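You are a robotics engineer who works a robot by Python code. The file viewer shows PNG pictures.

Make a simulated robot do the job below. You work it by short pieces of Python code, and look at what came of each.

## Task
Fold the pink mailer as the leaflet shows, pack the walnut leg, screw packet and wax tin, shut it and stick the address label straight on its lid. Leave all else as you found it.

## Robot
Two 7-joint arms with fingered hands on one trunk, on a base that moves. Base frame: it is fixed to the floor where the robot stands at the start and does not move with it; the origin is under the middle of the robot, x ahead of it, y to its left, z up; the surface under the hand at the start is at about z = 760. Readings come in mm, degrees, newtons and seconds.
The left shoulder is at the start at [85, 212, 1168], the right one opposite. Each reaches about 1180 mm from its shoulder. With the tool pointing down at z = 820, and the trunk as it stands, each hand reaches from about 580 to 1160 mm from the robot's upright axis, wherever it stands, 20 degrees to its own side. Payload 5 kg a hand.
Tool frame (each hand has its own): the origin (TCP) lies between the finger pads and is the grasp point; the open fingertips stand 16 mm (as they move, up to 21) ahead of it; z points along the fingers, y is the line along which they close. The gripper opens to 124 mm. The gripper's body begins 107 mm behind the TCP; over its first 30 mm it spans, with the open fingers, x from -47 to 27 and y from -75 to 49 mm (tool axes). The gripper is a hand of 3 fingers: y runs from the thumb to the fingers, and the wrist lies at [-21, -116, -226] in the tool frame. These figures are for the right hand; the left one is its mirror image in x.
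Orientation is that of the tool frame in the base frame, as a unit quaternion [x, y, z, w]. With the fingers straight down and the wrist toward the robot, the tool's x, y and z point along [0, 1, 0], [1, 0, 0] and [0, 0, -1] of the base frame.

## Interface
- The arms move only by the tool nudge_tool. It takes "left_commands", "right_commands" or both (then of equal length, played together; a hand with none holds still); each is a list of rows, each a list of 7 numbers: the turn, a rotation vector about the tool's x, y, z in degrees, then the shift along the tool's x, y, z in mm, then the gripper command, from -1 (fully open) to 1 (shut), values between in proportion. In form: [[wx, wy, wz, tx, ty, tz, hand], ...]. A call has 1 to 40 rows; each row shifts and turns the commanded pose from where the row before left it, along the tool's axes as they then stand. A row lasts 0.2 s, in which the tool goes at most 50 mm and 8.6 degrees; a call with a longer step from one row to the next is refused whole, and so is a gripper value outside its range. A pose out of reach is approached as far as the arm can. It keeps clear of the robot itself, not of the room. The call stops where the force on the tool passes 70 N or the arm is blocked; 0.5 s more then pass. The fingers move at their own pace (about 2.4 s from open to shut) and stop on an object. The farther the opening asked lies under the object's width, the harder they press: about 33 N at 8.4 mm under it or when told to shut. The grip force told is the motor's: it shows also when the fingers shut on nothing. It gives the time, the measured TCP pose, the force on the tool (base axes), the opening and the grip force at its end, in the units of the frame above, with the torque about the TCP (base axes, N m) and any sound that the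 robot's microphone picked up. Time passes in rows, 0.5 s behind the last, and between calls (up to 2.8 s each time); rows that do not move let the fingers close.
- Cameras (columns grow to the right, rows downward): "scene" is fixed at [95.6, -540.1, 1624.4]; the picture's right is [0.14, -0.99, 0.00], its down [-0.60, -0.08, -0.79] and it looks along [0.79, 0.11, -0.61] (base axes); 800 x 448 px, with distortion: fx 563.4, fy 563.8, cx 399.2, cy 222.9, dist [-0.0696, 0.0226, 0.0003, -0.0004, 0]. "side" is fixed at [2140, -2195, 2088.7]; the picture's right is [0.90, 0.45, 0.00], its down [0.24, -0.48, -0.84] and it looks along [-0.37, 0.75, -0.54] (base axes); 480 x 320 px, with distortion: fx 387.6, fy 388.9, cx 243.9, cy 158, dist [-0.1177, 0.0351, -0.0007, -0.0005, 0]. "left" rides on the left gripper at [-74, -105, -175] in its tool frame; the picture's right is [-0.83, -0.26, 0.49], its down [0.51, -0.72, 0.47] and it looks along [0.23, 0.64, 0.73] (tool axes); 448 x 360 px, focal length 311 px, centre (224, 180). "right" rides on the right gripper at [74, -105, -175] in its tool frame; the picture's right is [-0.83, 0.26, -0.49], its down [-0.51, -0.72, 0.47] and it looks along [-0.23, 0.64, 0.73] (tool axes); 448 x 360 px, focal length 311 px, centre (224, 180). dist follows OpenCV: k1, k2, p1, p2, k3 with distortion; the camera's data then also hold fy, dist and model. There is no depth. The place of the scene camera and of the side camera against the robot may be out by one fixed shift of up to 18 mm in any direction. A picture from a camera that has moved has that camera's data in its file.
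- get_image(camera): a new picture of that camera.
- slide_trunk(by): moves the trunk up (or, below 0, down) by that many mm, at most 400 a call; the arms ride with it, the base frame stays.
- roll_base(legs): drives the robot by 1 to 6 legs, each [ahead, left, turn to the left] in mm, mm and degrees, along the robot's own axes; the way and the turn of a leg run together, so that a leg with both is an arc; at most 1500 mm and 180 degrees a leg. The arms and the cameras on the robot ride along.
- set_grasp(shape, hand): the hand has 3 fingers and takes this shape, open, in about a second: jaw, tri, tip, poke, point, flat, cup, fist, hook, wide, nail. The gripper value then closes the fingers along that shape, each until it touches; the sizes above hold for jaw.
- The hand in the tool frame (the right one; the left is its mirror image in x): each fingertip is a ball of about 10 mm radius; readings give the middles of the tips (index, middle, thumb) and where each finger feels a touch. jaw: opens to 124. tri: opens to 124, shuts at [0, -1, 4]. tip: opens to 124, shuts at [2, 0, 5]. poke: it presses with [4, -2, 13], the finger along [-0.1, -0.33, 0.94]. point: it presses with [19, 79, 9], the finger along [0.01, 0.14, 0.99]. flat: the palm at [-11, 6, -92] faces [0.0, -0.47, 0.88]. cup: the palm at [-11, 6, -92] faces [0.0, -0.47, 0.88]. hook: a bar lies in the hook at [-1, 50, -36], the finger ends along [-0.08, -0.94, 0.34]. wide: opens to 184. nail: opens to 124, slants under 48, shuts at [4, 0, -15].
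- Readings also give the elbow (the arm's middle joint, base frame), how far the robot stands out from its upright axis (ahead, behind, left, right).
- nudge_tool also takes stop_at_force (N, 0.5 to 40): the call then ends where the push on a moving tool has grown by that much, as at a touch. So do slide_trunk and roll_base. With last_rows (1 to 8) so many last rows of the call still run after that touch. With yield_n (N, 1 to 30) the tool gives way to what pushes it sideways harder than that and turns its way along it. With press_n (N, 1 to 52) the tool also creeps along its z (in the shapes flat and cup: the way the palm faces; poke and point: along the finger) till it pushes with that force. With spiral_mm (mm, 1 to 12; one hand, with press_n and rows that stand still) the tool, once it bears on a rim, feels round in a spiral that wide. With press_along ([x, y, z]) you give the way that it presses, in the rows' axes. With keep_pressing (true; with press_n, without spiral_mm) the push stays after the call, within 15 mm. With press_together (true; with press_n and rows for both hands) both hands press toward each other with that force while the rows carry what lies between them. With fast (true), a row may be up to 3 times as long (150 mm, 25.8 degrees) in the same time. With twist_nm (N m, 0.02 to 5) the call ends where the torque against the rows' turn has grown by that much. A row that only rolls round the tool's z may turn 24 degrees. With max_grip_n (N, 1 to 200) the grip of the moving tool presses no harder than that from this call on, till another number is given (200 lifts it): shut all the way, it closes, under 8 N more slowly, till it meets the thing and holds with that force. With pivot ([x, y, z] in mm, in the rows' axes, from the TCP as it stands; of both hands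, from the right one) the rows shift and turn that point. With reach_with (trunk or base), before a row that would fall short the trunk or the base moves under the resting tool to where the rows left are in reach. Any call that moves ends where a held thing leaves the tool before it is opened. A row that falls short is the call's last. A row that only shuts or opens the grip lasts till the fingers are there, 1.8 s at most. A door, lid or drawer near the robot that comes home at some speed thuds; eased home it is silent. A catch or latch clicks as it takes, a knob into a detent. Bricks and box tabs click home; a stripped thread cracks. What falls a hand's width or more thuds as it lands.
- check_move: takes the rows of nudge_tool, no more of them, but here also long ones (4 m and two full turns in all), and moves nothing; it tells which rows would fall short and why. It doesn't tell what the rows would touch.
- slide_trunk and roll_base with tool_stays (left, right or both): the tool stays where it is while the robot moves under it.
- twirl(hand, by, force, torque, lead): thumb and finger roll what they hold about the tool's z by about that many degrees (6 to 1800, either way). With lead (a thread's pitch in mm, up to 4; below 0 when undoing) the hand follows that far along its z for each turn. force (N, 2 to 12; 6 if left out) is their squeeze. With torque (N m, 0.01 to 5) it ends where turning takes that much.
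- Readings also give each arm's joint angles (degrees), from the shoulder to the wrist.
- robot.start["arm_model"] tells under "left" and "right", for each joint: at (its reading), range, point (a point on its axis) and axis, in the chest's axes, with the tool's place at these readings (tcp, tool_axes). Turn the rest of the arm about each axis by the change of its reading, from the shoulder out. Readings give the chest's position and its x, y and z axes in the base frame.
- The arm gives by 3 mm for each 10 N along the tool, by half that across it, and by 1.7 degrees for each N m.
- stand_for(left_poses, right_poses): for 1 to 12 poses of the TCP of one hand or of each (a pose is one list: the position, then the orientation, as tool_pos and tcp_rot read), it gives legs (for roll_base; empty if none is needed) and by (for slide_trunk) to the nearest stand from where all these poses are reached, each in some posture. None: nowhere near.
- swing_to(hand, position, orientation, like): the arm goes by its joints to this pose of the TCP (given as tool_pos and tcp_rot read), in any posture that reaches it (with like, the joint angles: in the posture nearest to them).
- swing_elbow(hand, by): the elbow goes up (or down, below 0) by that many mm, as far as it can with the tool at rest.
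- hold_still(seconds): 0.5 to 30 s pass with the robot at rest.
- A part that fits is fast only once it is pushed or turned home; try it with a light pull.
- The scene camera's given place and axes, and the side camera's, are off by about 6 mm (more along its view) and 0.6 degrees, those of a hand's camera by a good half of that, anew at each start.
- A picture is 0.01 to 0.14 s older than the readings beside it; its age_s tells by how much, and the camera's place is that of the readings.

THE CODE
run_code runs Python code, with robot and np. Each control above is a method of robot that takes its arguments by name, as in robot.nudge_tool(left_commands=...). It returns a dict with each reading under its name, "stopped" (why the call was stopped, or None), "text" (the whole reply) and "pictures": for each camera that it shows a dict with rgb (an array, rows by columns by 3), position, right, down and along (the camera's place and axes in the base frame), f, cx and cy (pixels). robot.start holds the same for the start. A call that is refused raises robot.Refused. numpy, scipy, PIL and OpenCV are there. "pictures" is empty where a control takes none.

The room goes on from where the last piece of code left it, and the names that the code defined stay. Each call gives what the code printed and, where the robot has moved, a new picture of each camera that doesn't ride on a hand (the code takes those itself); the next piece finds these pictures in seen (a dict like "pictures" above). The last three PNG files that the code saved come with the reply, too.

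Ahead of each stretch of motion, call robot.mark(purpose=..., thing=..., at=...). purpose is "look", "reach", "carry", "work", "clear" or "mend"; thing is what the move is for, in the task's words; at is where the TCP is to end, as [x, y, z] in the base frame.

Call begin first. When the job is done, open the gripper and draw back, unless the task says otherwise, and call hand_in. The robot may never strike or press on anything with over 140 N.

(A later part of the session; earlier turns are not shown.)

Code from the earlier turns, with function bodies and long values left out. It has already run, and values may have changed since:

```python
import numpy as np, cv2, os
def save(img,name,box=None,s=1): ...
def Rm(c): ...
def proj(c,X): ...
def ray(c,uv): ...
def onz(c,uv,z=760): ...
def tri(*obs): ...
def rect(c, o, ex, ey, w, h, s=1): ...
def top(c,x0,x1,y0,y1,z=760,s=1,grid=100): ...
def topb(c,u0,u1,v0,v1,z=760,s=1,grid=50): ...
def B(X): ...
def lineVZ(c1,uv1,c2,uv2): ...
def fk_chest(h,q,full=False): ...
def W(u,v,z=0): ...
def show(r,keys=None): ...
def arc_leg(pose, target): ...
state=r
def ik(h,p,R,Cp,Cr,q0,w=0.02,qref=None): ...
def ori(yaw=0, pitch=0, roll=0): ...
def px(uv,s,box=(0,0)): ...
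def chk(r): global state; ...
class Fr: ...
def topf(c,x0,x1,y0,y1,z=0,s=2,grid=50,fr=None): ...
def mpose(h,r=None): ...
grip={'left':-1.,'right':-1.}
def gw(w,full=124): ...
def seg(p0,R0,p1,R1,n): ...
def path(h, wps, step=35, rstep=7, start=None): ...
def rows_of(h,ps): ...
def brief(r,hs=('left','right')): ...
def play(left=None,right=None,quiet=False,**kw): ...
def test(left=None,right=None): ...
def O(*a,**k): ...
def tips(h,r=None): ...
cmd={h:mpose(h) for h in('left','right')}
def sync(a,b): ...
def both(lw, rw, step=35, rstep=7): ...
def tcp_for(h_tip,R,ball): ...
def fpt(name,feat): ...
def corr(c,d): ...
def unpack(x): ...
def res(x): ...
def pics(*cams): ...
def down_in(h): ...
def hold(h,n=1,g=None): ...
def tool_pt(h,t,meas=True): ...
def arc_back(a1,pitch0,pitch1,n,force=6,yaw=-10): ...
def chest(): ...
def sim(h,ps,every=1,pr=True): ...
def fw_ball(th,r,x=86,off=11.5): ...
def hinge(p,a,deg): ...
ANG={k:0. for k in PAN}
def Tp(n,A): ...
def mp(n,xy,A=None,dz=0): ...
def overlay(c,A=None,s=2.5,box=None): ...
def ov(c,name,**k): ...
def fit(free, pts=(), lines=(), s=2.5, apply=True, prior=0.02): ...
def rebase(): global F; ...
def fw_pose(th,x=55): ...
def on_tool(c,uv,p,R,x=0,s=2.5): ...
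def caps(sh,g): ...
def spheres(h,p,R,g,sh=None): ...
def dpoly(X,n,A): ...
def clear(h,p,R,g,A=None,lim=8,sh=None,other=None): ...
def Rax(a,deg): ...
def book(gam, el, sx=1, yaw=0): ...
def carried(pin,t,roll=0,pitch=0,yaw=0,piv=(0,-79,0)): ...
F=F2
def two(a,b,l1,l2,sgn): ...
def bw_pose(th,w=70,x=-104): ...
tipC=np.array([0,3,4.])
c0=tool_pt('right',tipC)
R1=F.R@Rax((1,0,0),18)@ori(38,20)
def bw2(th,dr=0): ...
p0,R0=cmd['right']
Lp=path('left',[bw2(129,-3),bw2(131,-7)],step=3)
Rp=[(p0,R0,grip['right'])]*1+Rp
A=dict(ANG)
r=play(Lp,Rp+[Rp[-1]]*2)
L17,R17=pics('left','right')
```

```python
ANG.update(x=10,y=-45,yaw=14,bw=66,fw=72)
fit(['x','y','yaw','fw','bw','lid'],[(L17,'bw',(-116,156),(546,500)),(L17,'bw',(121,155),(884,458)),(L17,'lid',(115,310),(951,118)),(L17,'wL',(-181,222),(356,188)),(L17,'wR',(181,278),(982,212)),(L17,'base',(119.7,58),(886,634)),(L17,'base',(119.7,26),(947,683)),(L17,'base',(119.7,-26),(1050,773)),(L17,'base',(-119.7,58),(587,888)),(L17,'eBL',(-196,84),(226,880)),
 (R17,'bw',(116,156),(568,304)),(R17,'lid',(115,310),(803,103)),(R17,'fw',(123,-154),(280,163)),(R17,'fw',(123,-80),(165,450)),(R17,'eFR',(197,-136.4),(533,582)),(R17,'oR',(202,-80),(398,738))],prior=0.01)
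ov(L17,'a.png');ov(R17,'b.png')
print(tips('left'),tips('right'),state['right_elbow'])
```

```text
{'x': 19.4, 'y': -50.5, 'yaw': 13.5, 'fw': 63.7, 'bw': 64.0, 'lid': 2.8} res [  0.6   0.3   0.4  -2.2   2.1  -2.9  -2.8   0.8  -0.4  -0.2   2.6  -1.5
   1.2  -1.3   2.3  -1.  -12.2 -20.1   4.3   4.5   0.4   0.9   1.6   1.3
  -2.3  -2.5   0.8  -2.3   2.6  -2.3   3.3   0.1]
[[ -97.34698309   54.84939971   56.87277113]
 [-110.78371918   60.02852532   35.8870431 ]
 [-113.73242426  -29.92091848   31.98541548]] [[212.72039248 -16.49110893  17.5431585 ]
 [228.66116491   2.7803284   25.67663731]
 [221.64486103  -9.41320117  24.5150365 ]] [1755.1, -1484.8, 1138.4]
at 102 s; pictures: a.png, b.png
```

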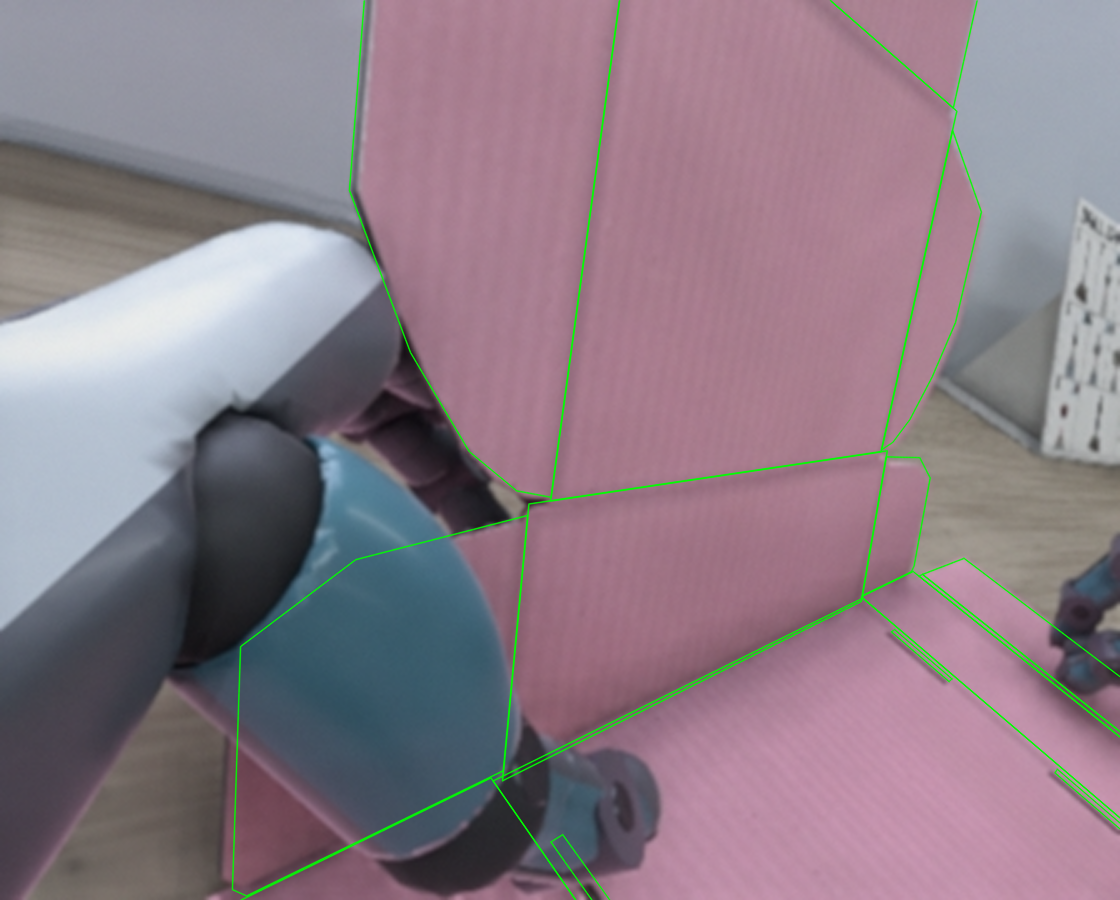

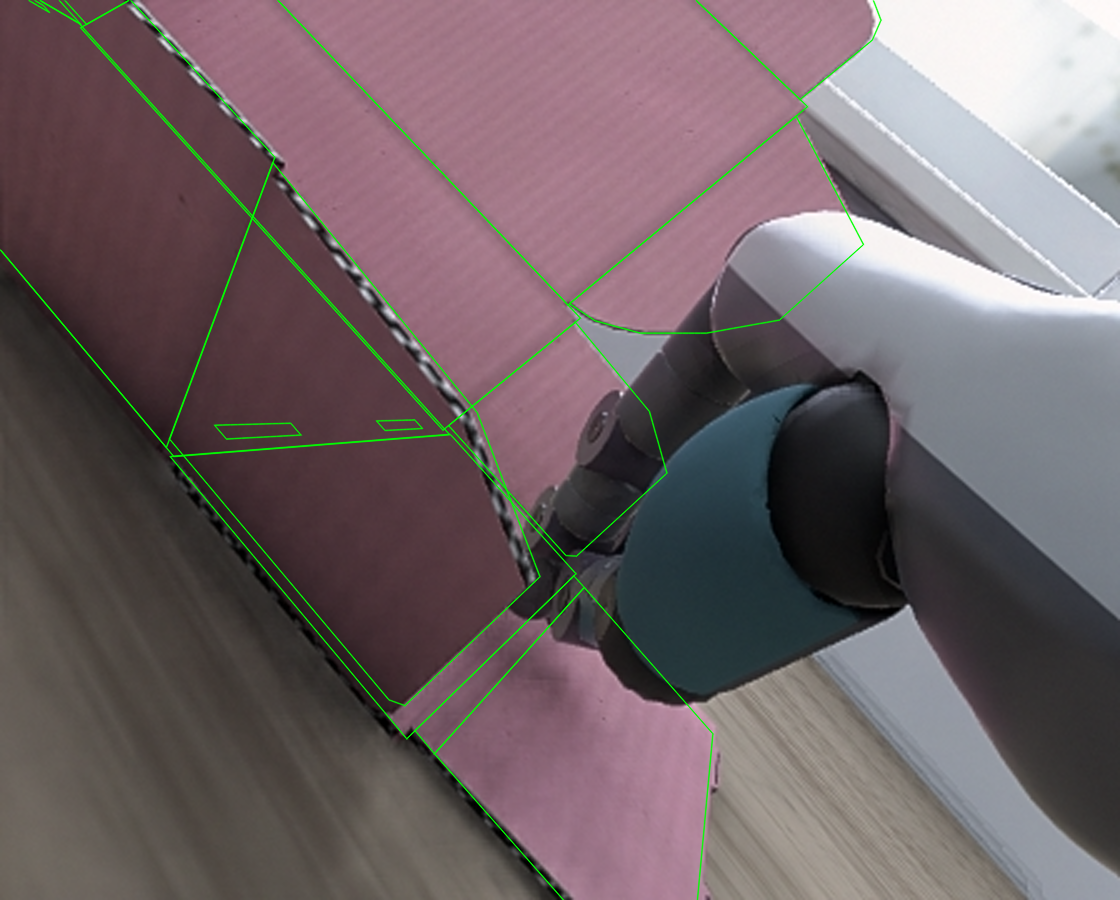

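```python
rebase();ANG.update(lid=1,bw=65,fw=65)
cmd['right']=mpose('right');cmd['left']=mpose('left')
print(F.l(cmd['right'][0]),F.l(cmd['left'][0]),F.ang, F.l([1109.8,-1213.2,762]))
Rpress=O(30,14)
Rp=path('right',[(tcp_for(tipC,O(28,22),[150,0,55]),O(28,22)),(tcp_for(tipC,Rpress,[25,0,40]),Rpress),(tcp_for(tipC,Rpress,[12,0,15]),Rpress)],step=35)
test(None,Rp)
for i in range(len(Rp)): print(i,clear('right',*Rp[i],lim=3,other=('left',)+mpose('left')+(grip['left'],)))
def ear_ball(n,phi,a=52,hh=32,wall=None,off=11):
    sx=1 if n[2]=='R' else -1;sy=1 if n[1]=='B' else -1
    A=dict(ANG);A[n]=phi
    if wall: A['bw' if sy>0 else 'fw']=wall
    return mp(n,(sx*(123+a),sy*(79+hh)),A,dz=-1-off)[0],A
def ear_pose(h,n,phi,w,el=38,wall=None,a=52,hh=32,yaw=0):
    sx=1 if h=='left' else -1;R=book(0,el,sx,yaw);c,A=ear_ball(n,phi,a,hh,wall)
    tp=np.array([3.5*sx,w/2+10,5.]) if n[1]=='B' else np.array([0,-w/2-10,4.])
    return (F.w(c)-R@tp,R,gw(w)),A
for n,w,yaw in(('eBL',70,-12),('eFL',36,10)):
  for phi,wall in[(0,65),(30,78),(60,76),(90,68),(115,64),(137,62)]:
    ps,A=ear_pose('left',n,phi,w,wall=wall,yaw=yaw)
    if n=='eFL':A['eBL']=72
    print(n,phi,F.l(ps[0]).round(),clear('left',*ps,A,lim=3,other=('right',)+Rp[-1]))
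```

```text
[204.40987964 -10.31993893  21.9       ] [-112.53219268   92.75194273   42.5       ] -21.665201423905764 [-370.76475319 -580.65443881    0.        ]
check(8 rows): every row is in reach
right fingertips at the last pose, as now bent (base frame): [[1672.0, -820.0, 778.0], [1695.0, -809.0, 779.0], [1684.0, -816.0, 782.0]]
0 {}
1 {}
2 {}
3 {}
4 {}
5 {}
6 {}
7 {'thumb/base': 1, 'thumb/table': 3}
eBL 0 [-186.   59.   29.] {'index/eBL': -8, 'middle/eBL': 3}
eBL 30 [-185.   26.   40.] {'index/eBL': -7}
eBL 60 [-170.    5.   45.] {'index/eBL': -8}
eBL 90 [-145.   -1.   54.] {'index/eBL': -8}
eBL 115 [-122.    3.   56.] {'index/eBL': -4}
eBL 137 [-104.   12.   54.] {'index/eBL': -1, 'middle/eBL': 1}
eFL 0 [-183.  -75.   26.] {'thumb/eFL': -5, 'middle/oL': 0, 'middle/sL': 3, 'middle/table': 2}
eFL 30 [-181.  -43.   36.] {'thumb/eFL': -1}
eFL 60 [-166.  -21.   42.] {'thumb/eFL': -1}
eFL 90 [-142.  -16.   51.] {'thumb/eFL': -1, 'middle/eBL': -1}
eFL 115 [-119.  -19.   53.] {'thumb/eFL': -1, 'index/eBL': 2}
eFL 137 [-100.  -29.   50.] {'thumb/eFL': -1, 'middle/eBL': 2}
at 102 s; pictures: scene, side
```

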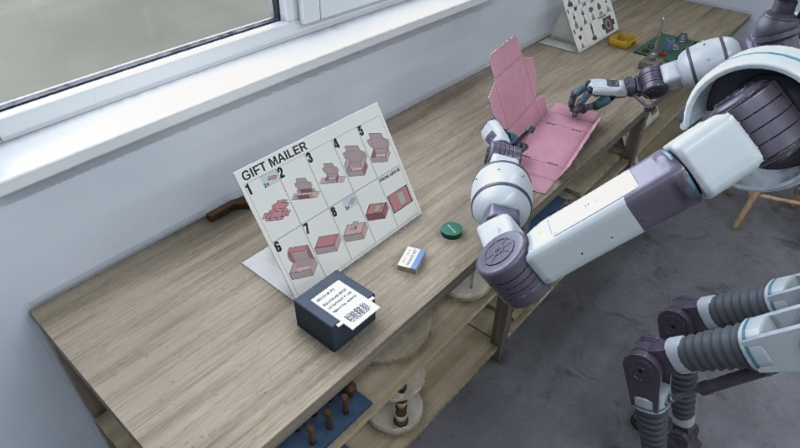

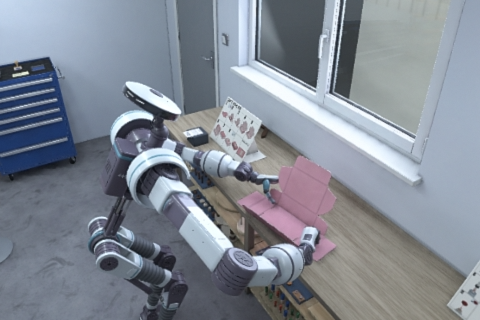

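```python
def ear_pose(h,n,phi,w,el=36,wall=None,a=52,hh=40,yaw=0,gam=0):
    sx=1 if h=='left' else -1;R=book(gam,el,sx,yaw);c,A=ear_ball(n,phi,a,hh,wall)
    tp=np.array([-9*sx,w/2+10,5.]) if n[1]=='B' else np.array([0,-w/2-10,4.])
    return (F.w(c)-R@tp,R,gw(w)),A
robot.mark(purpose='work',thing='pink mailer base',at=list(Rp[-1][0]))
e0=ear_pose('left','eBL',-8,70,wall=65,yaw=-12)[0]
Lp=path('left',[(cmd['left'][0]+F.R@np.array([-10,4,0]),cmd['left'][1],None,3),e0+(5,)])
r=play(Lp,Rp,quiet=True)
r=play(right=hold('right',5),press_n=20,press_along=down_in('right'),keep_pressing=True)
prof=lambda phi:np.interp(phi,[0,30,60,90,137],[66,80,78,70,62])
Lp=path('left',[ear_pose('left','eBL',p_,70,wall=prof(p_),yaw=-12)[0] for p_ in (5,20,35,50,65,80,95,110,124,137)],step=18)
robot.mark(purpose='work',thing='pink mailer back left ear',at=list(Lp[-1][0]))
r=play(left=Lp+[Lp[-1]]*3);print(np.array(r['left_mean force'])@F.R)
L18,R18=pics('left','right')
ANG.update(eBL=135,bw=62)
ov(L18,'a.png');ov(R18,'b.png')
```

```text
>> left_touch: [-, [21.2, 43.3, 15.5], -]
left pos [-192.    70.    24.7] cmd [-191.5   70.3   23.2] rot err 0.4 F [ 0.4  0.7 -0.3] w 69.3 gf 0.0 q [59, 45, -53, 114, 33, -33, 84]
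right pos [14.2 -4.5 13.7] cmd [14.2 -4.5 13.7] rot err 0.0 F [-0.  -3.2 18.7] w 0.2 gf 24.5 q [133, 61, -139, 115, 5, -8, 79]
>> left_touch: [[-14.0, 48.3, 15.9], -, -]
left pos [-109.8   17.4   50.3] cmd [-111.    17.3   50.4] rot err 0.5 F [-0.6 -0.4  0.5] w 69.4 gf 0.0 q [58, 35, -53, 118, 23, -44, 89]
right pos [14.5 -4.5 13.7] cmd [14.2 -4.5 13.7] rot err 0.3 F [ 1.1 -4.2 19.7] w 0.2 gf 25.2 q [133, 62, -139, 116, 5, -8, 79]
[-0.18256363 -0.24468453  0.46      ]
at 110 s; pictures: scene, side, a.png, b.png
```

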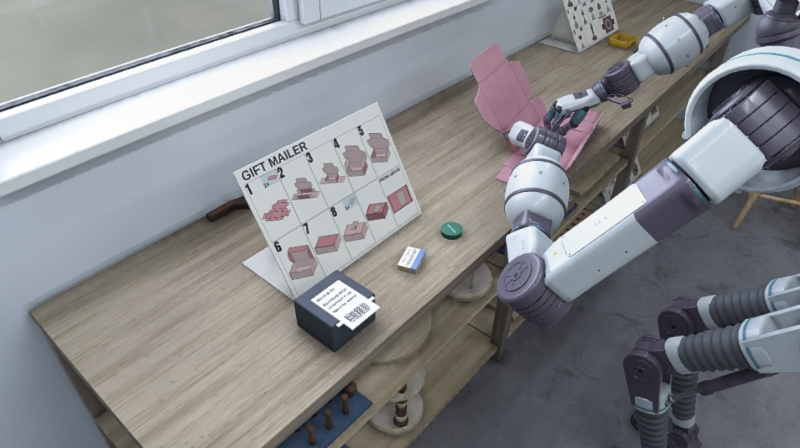

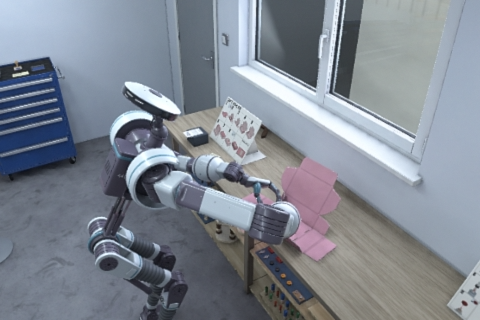

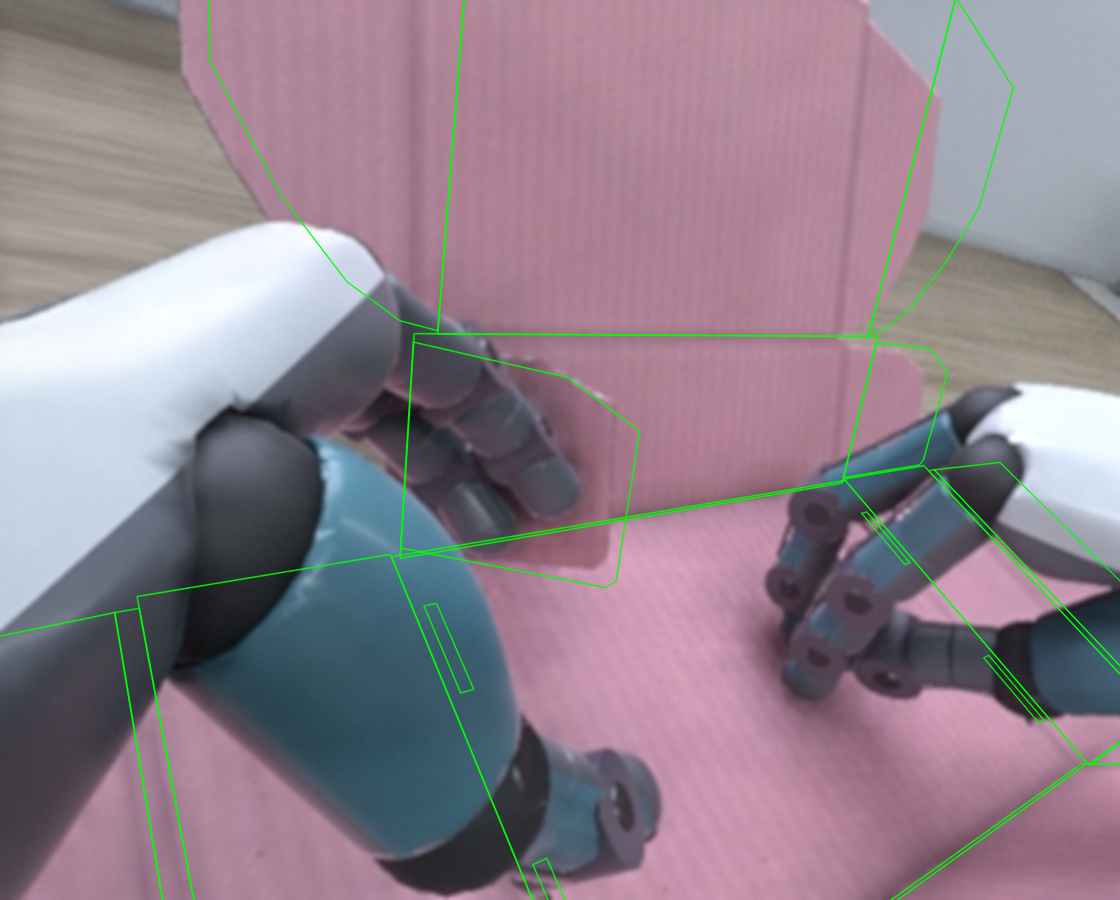

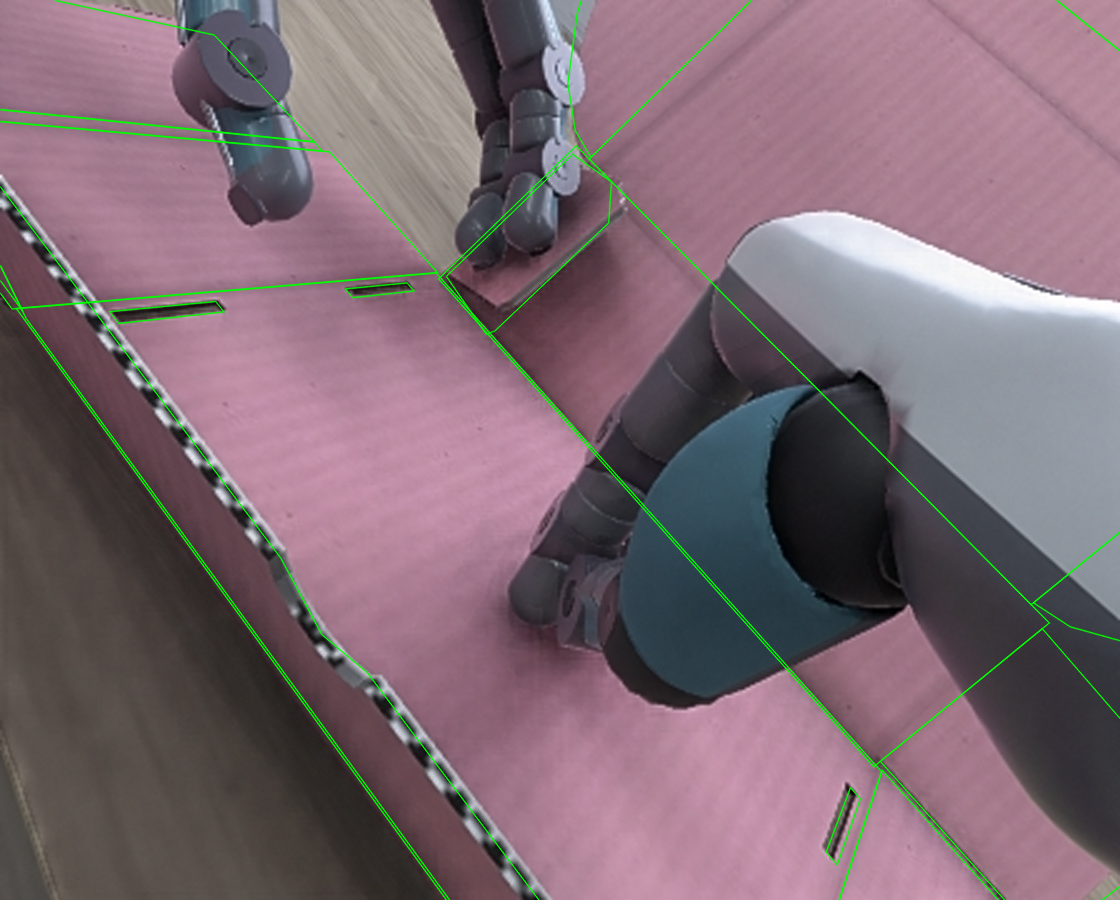

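```python
Lp=path('left',[ear_pose('left','eBL',p_,70,wall=63,yaw=-12)[0] for p_ in (115,90,65)]+[(F.w([-215,-10,48]),book(-5,36,1,-5),gw(40))],step=22)
r=play(left=Lp)
L18,R18=pics('left','right')
ANG.update(eBL=80,bw=60)
ov(L18,'a.png');ov(R18,'b.png')
```

```text
left pos [-214.1   -9.    50.1] cmd [-215.  -10.   48.] rot err 0.2 F [0.1 0.2 0.1] w 46.4 gf 0.0 q [45, 45, -45, 128, 15, -40, 93]
right pos [14.5 -4.5 13.7] cmd [14.2 -4.5 13.7] rot err 0.3 F [ 0.5 -3.8 21.1] w 0.2 gf 25.0 q [133, 62, -139, 116, 5, -8, 79]
at 112 s; pictures: scene, side, a.png, b.png
```

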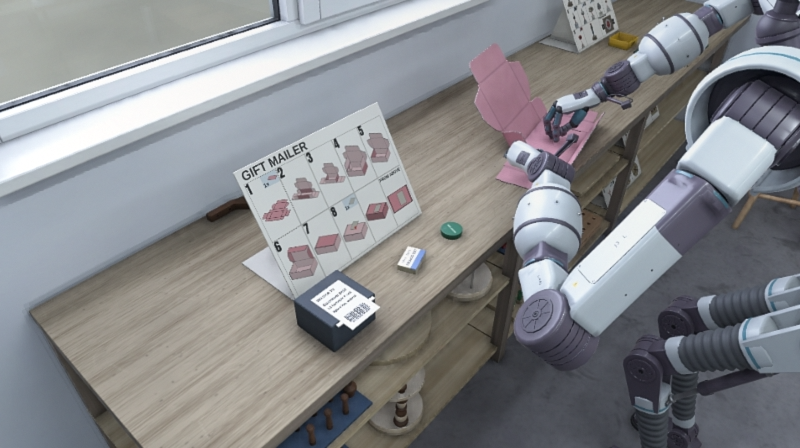

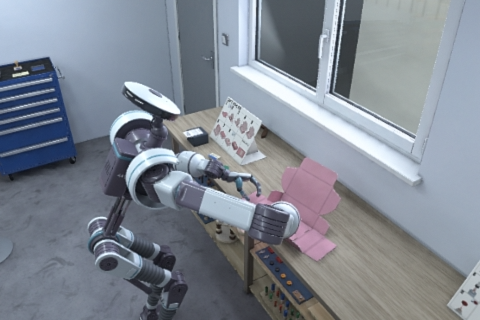

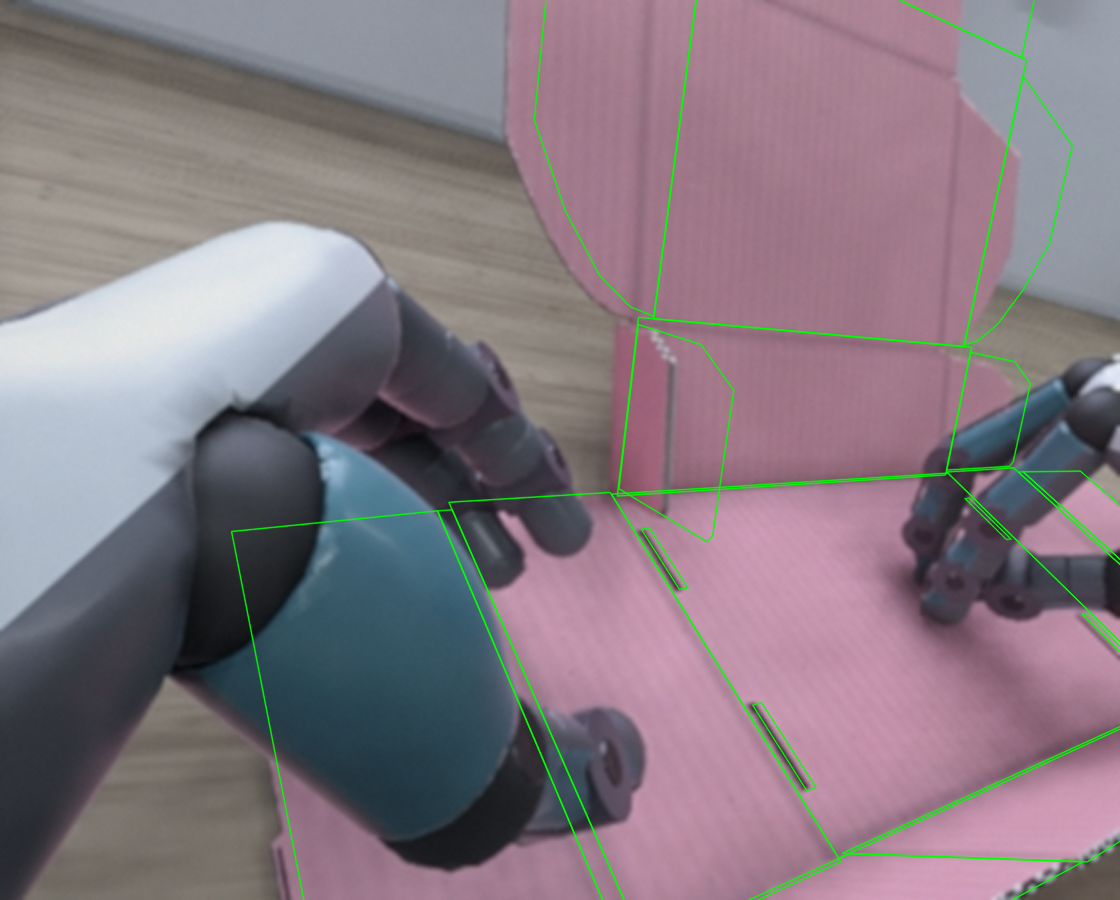

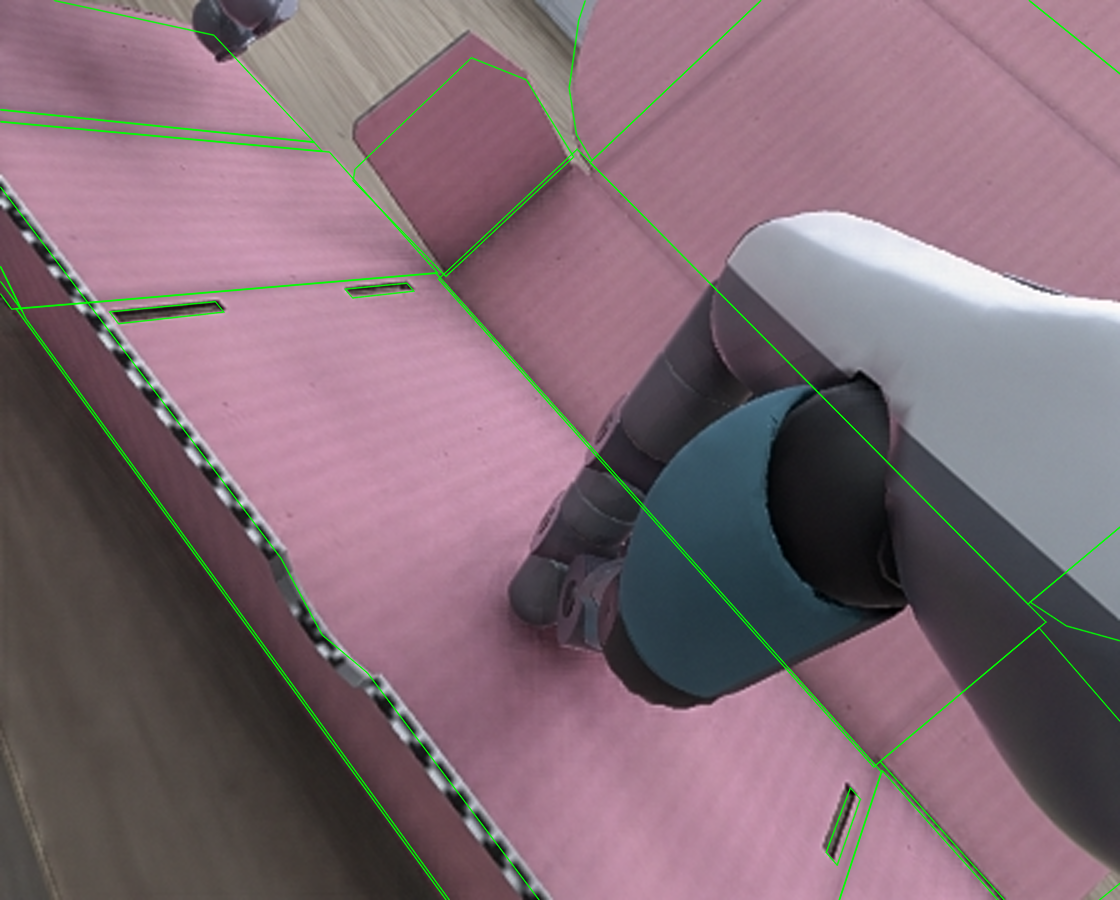

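```python
fit(['x','y','yaw','fw','bw','lid','eBL'],[(L18,'lid',(115,310),(959,78)),(L18,'wL',(-181,222),(506,130)),(L18,'wR',(181,278),(1018,156)),(L18,'bw',(121,155),(941,349)),(L18,'base',(-119.7,58),(642,531)),(L18,'base',(-119.7,-58),(808,790)),(L18,'eBL',(-197,136.4),(673,362)),(L18,'eBL',(-197,84),(667,513)),
 (R18,'eBL',(-197,136.4),(470,33)),(R18,'eBL',(-197,85),(355,122)),(R18,'bw',(-116,156),(590,174)),(R18,'base',(-119.7,58),(411,287)),(R18,'base',(119.7,58),(851,788)),(R18,'fw',(-10,-154),(280,552)),(R18,'fw',(10,-154),(378,682))],prior=0.01)
ov(L18,'a.png');ov(R18,'b.png')
```

```text
{'x': -0.3, 'y': 0.0, 'yaw': 0.1, 'fw': 65.3, 'bw': 52.0, 'lid': -0.7, 'eBL': 66.8} res [ 0.2 -0.9 -0.9  0.3 -0.5 -1.   3.9 -0.8  1.  -0.9  1.2 -0.3  0.1 -2.1
  0.2 -0.8  0.1 -0.9 -1.   0.9 -0.2 -0.6 -0.8 -0.4  1.2  1.3  1.   1.4
 -3.5 -4.9]
at 112 s; pictures: a.png, b.png
```

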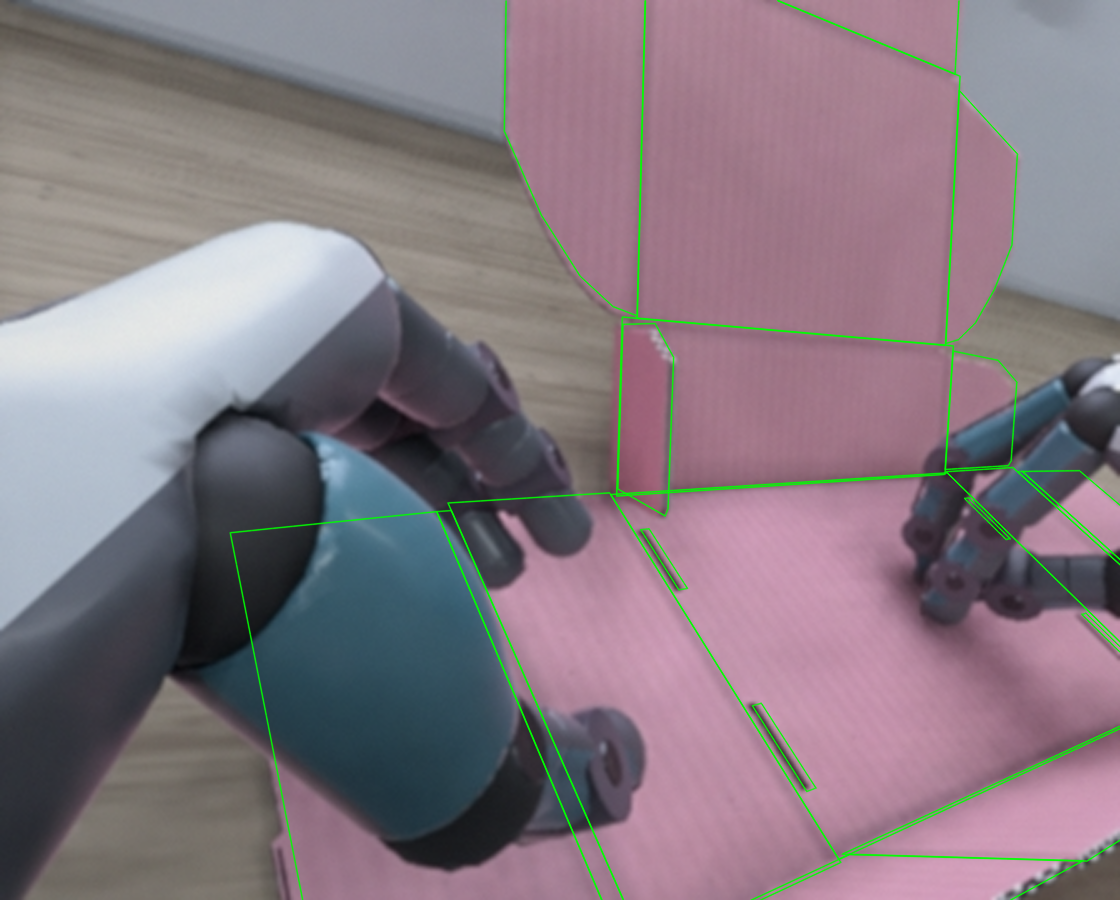

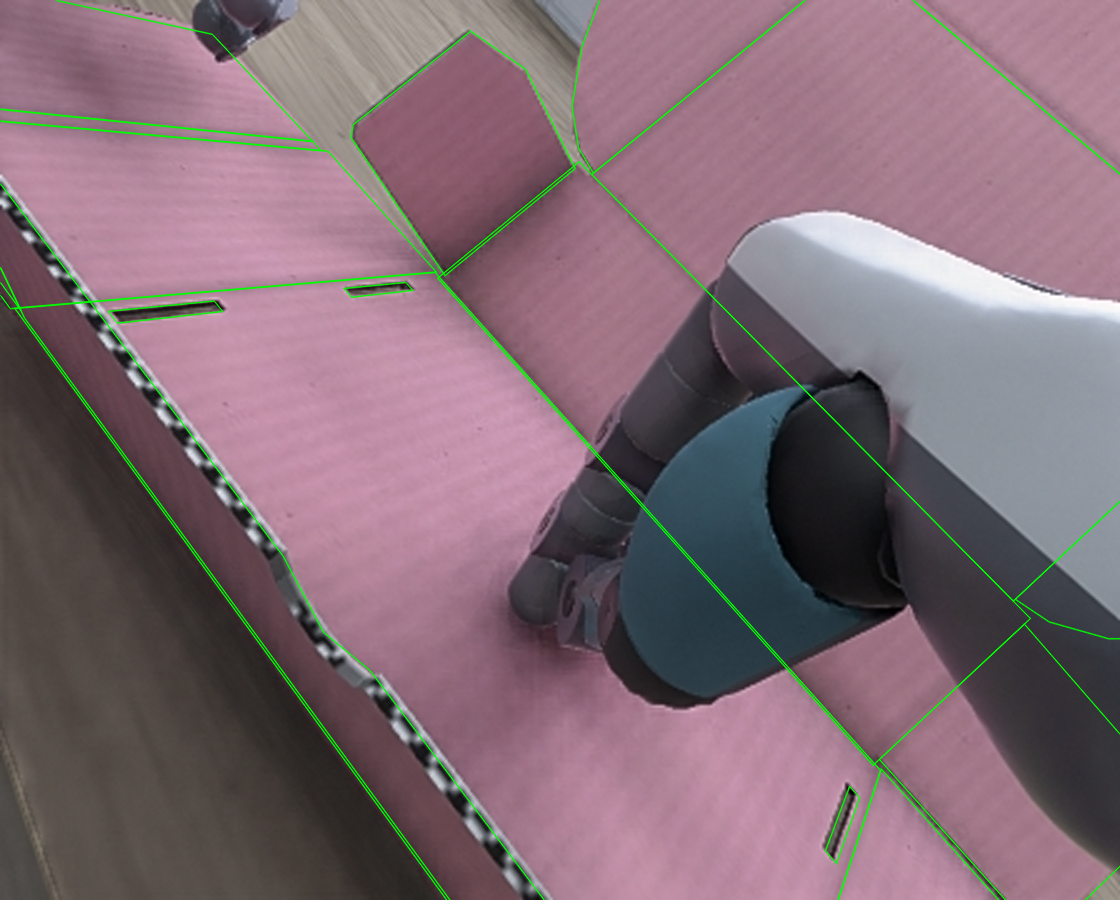

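```python
prof=lambda phi:np.interp(phi,[0,30,60,90,137],[66,78,76,70,64])
E=[ear_pose('left','eFL',p_,36,wall=prof(p_),yaw=0,gam=-12,hh=42)[0] for p_ in (-10,5,20,35,50,65,80,95,110,124,138)]
pre=(E[0][0]+F.R@np.array([-38,0,6]),E[0][1],gw(36))
Lp=path('left',[pre]+E,step=20)
for i,ps in enumerate(Lp[:8]): print(i,F.l(ps[0]).round(),clear('left',*ps,lim=4))
A=dict(ANG);A['eFL']=135;print(clear('left',*Lp[-1],A,lim=5,other=('right',)+mpose('right')+(1.,)))
test(Lp)
robot.mark(purpose='work',thing='pink mailer front left ear',at=list(Lp[-1][0]))
r=play(left=Lp+[Lp[-1]]*3);print(np.array(r['left_mean force'])@F.R)
L18,R18=pics('left','right')
ANG.update(eFL=135,fw=62)
ov(L18,'a.png');ov(R18,'b.png')
```

```text
0 [-214.  -29.   47.] {}
1 [-213.  -49.   45.] {}
2 [-211.  -68.   44.] {'thumb/eFL': 3}
3 [-210.  -87.   42.] {}
4 [-191.  -87.   39.] {}
5 [-172.  -87.   36.] {'thumb/eFL': 1}
6 [-176.  -74.   43.] {'thumb/eFL': -14}
7 [-176.  -56.   48.] {'thumb/eFL': 2}
{'thumb/eFL': -4}
check(16 rows): every row is in reach
left fingertips at the last pose, as now bent (base frame): [[1594.0, -784.0, 834.0], [1583.0, -772.0, 816.0], [1558.0, -834.0, 818.0]]
>> left_touch: [-, -, [-6.6, -33.4, 16.5]]
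left pos [-93.2 -29.6  63.7] cmd [-91.8 -31.5  62.6] rot err 0.2 F [0.1 0.5 0.5] w 36.6 gf 0.1 q [47, 28, -50, 124, 1, -49, 91]
right pos [14.4 -4.4 13.7] cmd [14.2 -4.5 13.7] rot err 0.3 F [ 1.3 -4.6 20.6] w 0.2 gf 25.1 q [133, 62, -139, 116, 5, -8, 79]
[-0.32030291  0.40000756  0.6       ]
at 116 s; pictures: scene, side, a.png, b.png
```

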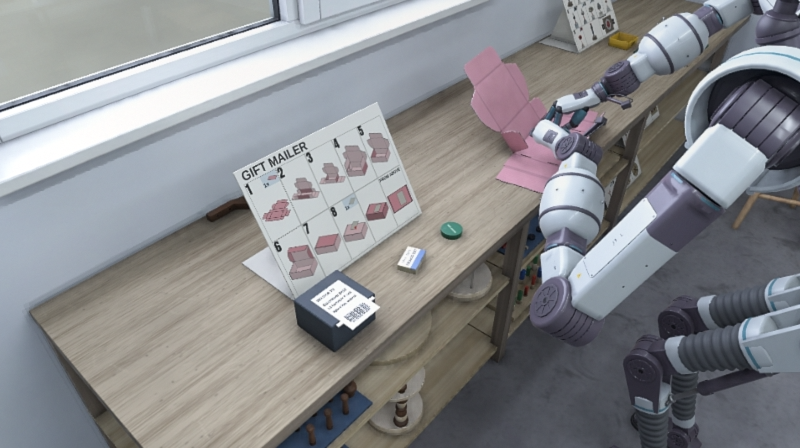

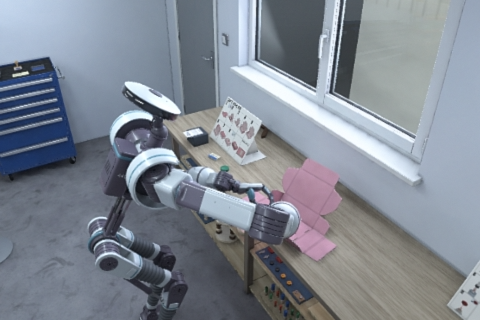

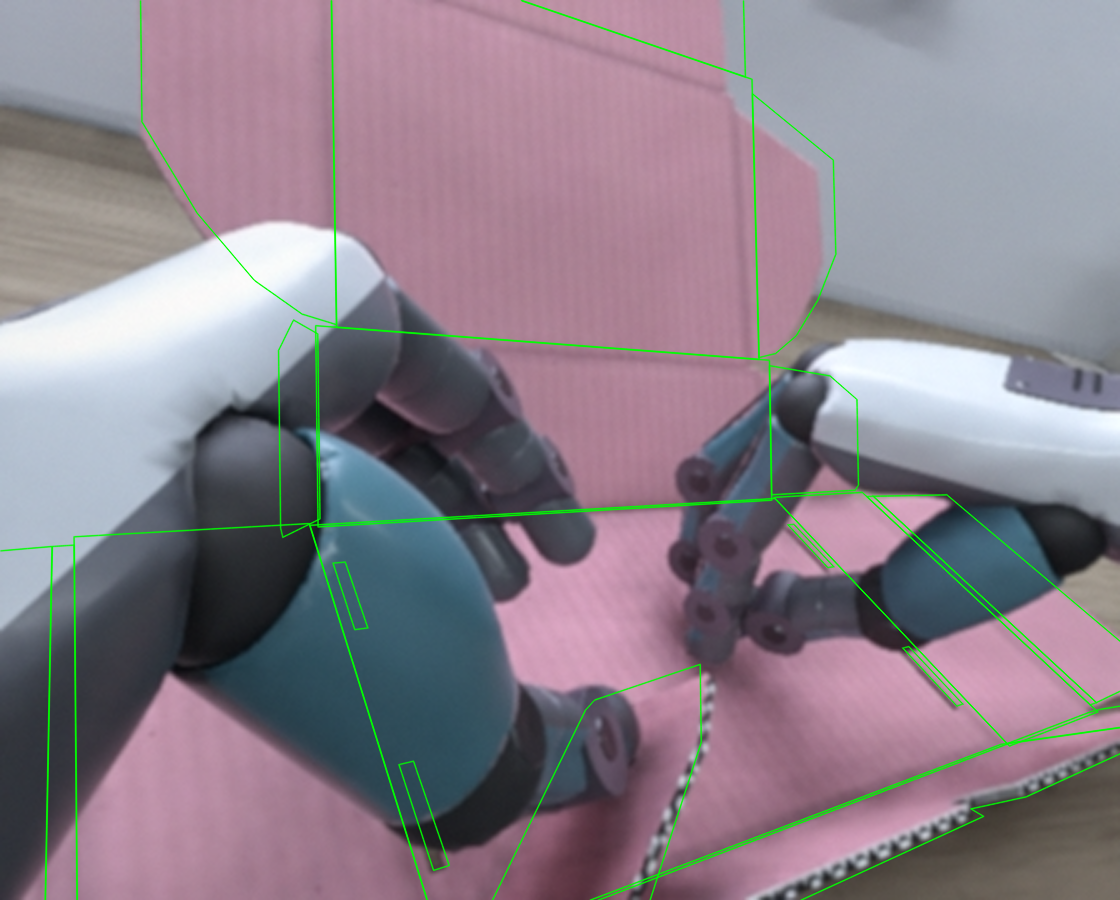

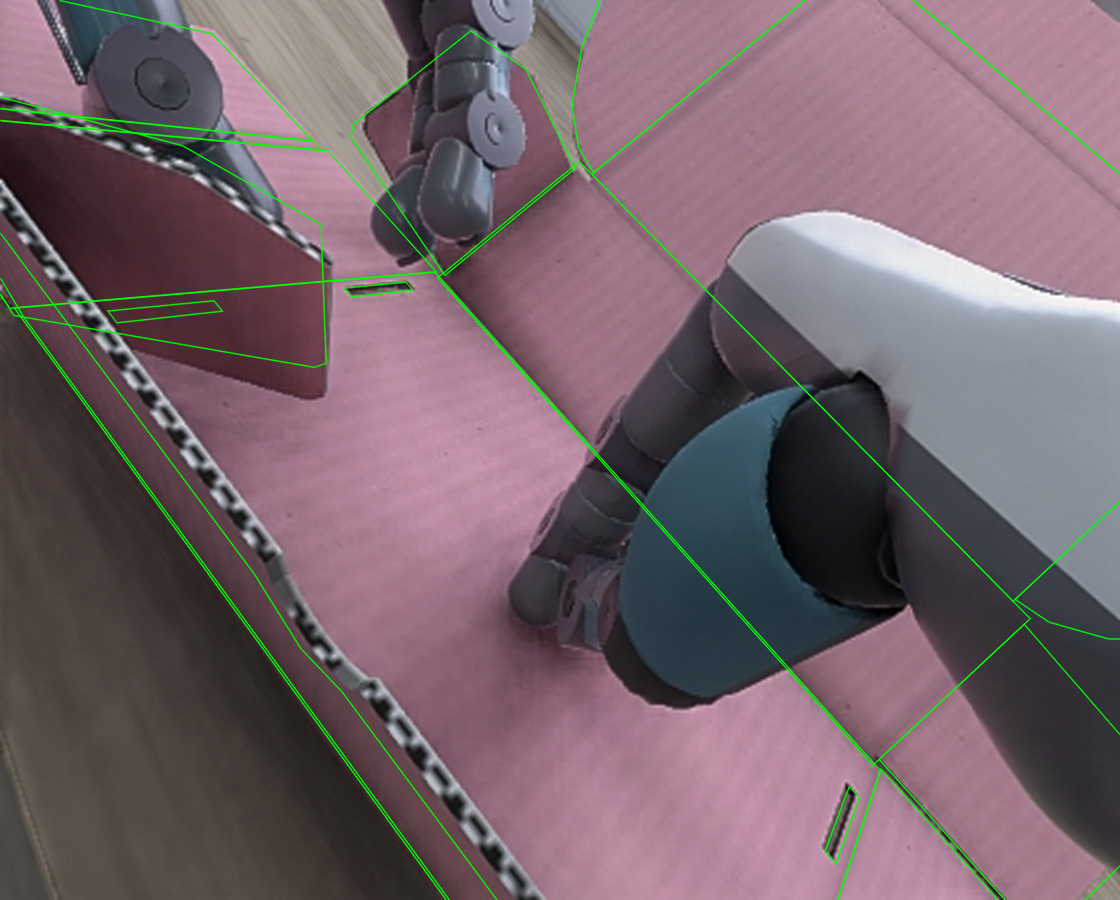

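```python
ANG.update(eFL=70,eBL=68,fw=65,bw=50)
cmd['right']=mpose('right')
print(state['right_elbow'],F.l(state['right_elbow']))
tipCL=np.array([0,3,4.])
RpL=O(-45,14)
Lw=[(F.w([-112,-25,100]),book(-20,45,1,5),gw(20)),(tcp_for(tipCL,O(-50,18),[-50,-5,85]),O(-50,18),1.0),(tcp_for(tipCL,RpL,[-15,0,40]),RpL),(tcp_for(tipCL,RpL,[-12,0,15]),RpL)]
e0=ear_pose('right','eBR',-8,70,wall=50,yaw=0)[0]
Rw=[(F.w([35,-5,45]),O(28,14),gw(20)),(F.w([150,5,60]),O(20,10,-25),gw(70)),(e0[0]+F.R@np.array([50,-5,10]),e0[1]),(e0[0],e0[1])]
Lp,Rp=both(Lw,Rw,step=35,rstep=8)
test(Lp,Rp);_=sim('right',Rp,3);_=sim('left',Lp,4)
for i in range(0,len(Lp)): print(i,clear('left',*Lp[i],lim=2,other=('right',)+Rp[i]),clear('right',*Rp[i],lim=2))
q,ep,er=ik('right',e0[0],e0[1],*chest(),[58,35,-20,100,50,-70,60]);print(q.round(),ep)
```

```text
[1799.8, -1327.4, 1233.9] [ 312.65218105 -432.05116161  471.9       ]
check(16 rows): every row is in reach
left fingertips at the last pose, as now bent (base frame): [[1683.0, -803.0, 782.0], [1674.0, -782.0, 782.0], [1629.0, -819.0, 771.0]]
right fingertips at the last pose, as now bent (base frame): [[1860.0, -808.0, 770.0], [1874.0, -804.0, 750.0], [1870.0, -808.0, 762.0]]
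0 [138, 62, -143, 116, 7, -8, 79] 0.0 elbow [313.0, -439.0, 489.0] wrist [124.0, -142.0, 219.0]
3 [127, 70, -125, 111, 99, -13, -10] 0.0 elbow [327.0, -493.0, 445.0] wrist [180.0, -130.0, 238.0]
6 [116, 72, -110, 102, 128, -24, -33] 0.0 elbow [328.0, -512.0, 416.0] wrist [253.0, -113.0, 237.0]
9 [109, 70, -104, 89, 147, -36, -40] 0.0 elbow [325.0, -495.0, 396.0] wrist [328.0, -90.0, 217.0]
12 [101, 62, -99, 68, 163, -48, -40] 0.0 elbow [308.0, -442.0, 355.0] wrist [404.0, -56.0, 159.0]
15 [95, 60, -92, 68, 162, -47, -35] 0.0 elbow [298.0, -431.0, 327.0] wrist [377.0, -42.0, 129.0]
0 [50, 29, -51, 127, 1, -55, 89] 0.0 elbow [-711.0, -234.0, 43.0] wrist [-303.0, -142.0, 189.0]
4 [65, 29, -60, 126, 9, -65, 70] 0.0 elbow [-686.0, -146.0, 97.0] wrist [-267.0, -122.0, 240.0]
8 [79, 25, -70, 120, 16, -69, 50] 0.0 elbow [-632.0, -76.0, 156.0] wrist [-205.0, -107.0, 267.0]
12 [78, 20, -71, 114, 14, -72, 52] 0.0 elbow [-592.0, -82.0, 140.0] wrist [-162.0, -106.0, 240.0]
15 [76, 19, -73, 110, 12, -71, 53] 0.0 elbow [-583.0, -91.0, 128.0] wrist [-148.0, -106.0, 209.0]
0 {} {}
1 {} {}
2 {} {}
3 {} {}
4 {} {}
5 {} {}
6 {} {}
7 {} {}
8 {} {}
9 {} {}
10 {} {}
11 {} {'middle/eBR': 1}
12 {} {'index/eBR': 0}
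13 {} {'middle/table': 0}
14 {} {'middle/table': -5}
15 {'thumb/base': 1} {'index/eBR': -1, 'thumb/oR': 0, 'middle/table': -10}
[ 57.  31.   2.  68.  87. -82.  -9.] 0.007097054781460037
at 116 s; pictures: scene, side
```

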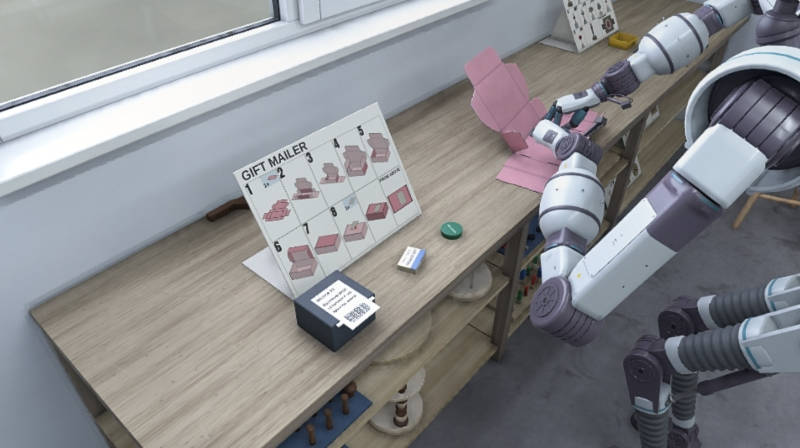

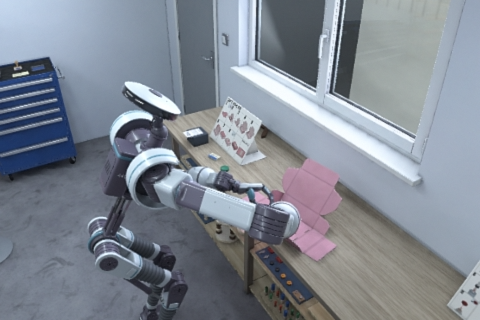

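```python
def earR_back(phi):
    wall=np.interp(phi,[-8,0,30,60,90,137],[50,52,70,70,62,54])
    return ear_pose('right','eBR',phi,70,wall=wall,yaw=4,gam=np.interp(phi,[0,60],[32,0]),hh=np.interp(phi,[0,60],[58,42]),el=np.interp(phi,[0,60],[25,36]))
for p_ in(-8,10,30,60,90,137):
    ps,A=earR_back(p_);print(p_,F.l(ps[0]).round(),clear('right',*ps,A,lim=4,other=('left',)+Lp[-1]))
e0=earR_back(-8)[0]
Rw=[(F.w([35,-5,45]),O(28,14),gw(20)),(F.w([160,10,65]),O(20,10,-25),gw(70)),(e0[0]+F.R@np.array([55,-3,8]),e0[1]),(e0[0],e0[1])]
Lp,Rp=both(Lw,Rw,step=35,rstep=8)
test(Lp,Rp)
bad=[(i,clear('right',*Rp[i],lim=0)) for i in range(len(Rp))];print([b for b in bad if b[1]])
```

```text
-8 [173.  88.  49.] {'index/eBR': -5, 'middle/eBR': -4}
10 [178.  66.  58.] {'index/eBR': -1, 'middle/eBR': 4}
30 [179.  35.  57.] {'index/eBR': 0}
60 [171.  12.  48.] {'index/eBR': 0}
90 [146.   9.  56.] {'index/eBR': 0}
137 [104.  24.  54.] {'index/eBR': 0, 'middle/eBR': 1}
check(19 rows): every row is in reach
left fingertips at the last pose, as now bent (base frame): [[1683.0, -803.0, 782.0], [1674.0, -782.0, 782.0], [1629.0, -819.0, 771.0]]
right fingertips at the last pose, as now bent (base frame): [[1859.0, -789.0, 805.0], [1865.0, -796.0, 783.0], [1865.0, -794.0, 796.0]]
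[]
at 116 s; pictures: scene, side
```

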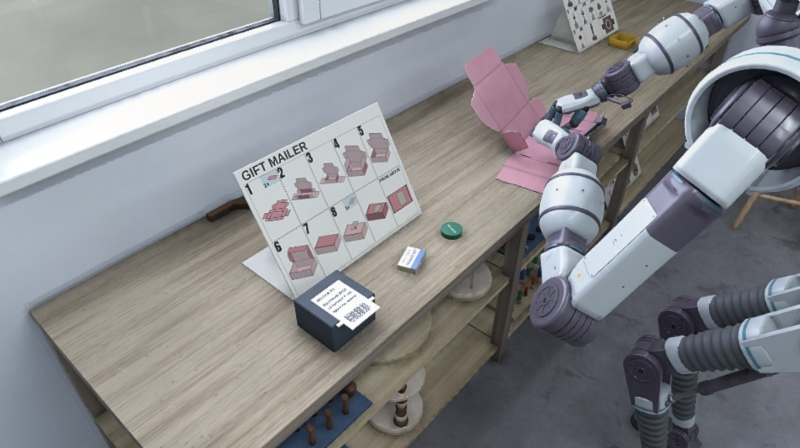

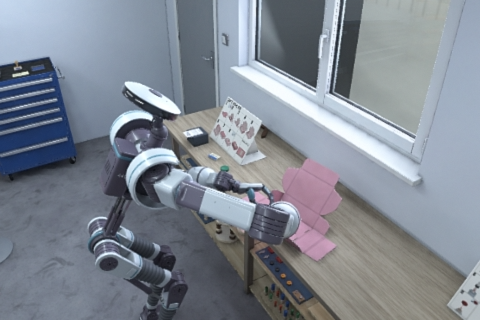

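```python
def unpress(h,k=0.45):
    p,R=mpose(h);cmd[h]=(p-k*np.array(state[h+'_ft_force']),R)
def resync(*hs):
    for h in hs or('left','right'): cmd[h]=mpose(h)
unpress('right')
Lw=[(F.w([-112,-25,100]),book(-20,45,1,5),gw(10)),(tcp_for(tipCL,O(-50,18),[-50,-5,85]),O(-50,18),1.0),(tcp_for(tipCL,RpL,[-12,0,17]),RpL)]
Lp,Rp=both(Lw,Rw[:3],step=35,rstep=8)
robot.mark(purpose='reach',thing='pink mailer back right ear',at=list(e0[0]))
r=play(Lp,Rp,max_grip_n=25);resync()
r=play(left=hold('left',6),press_n=18,press_along=down_in('left'),keep_pressing=True)
print(F.l(state['right_elbow']))
L19,R19=pics('left','right')
ov(L19,'a.png');ov(R19,'b.png')
```

```text
left pos [-16.1   0.   20.8] cmd [-14.7  -2.7  20.2] rot err 0.4 F [-0.4 -0.5  1.2] w 0.2 gf 25.1 q [77, 19, -73, 111, 12, -71, 53]
right pos [228.7  84.6  56.3] cmd [228.1  84.5  56.6] rot err 0.6 F [-0.5 -0.3 -0.6] w 67.0 gf 0.1 q [80, 54, -51, 60, 119, -69, 18]
>> left_touch: [-, -, [-2.2, -3.1, 7.5]]
left pos [-15.4  -2.   16.1] cmd [-15.4  -2.   16.1] rot err 0.0 F [-2.4  0.2 18.6] w 0.2 gf 25.2 q [76, 19, -73, 110, 12, -70, 53]
right pos [227.4  83.4  56.7] cmd [228.7  84.6  56.3] rot err 0.2 F [ 0.4 -0.2  0.3] w 67.0 gf 0.0 q [80, 54, -51, 60, 119, -69, 18]
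[ 272.82383753 -422.8016723   261.9       ]
at 127 s; pictures: scene, side, a.png, b.png
```

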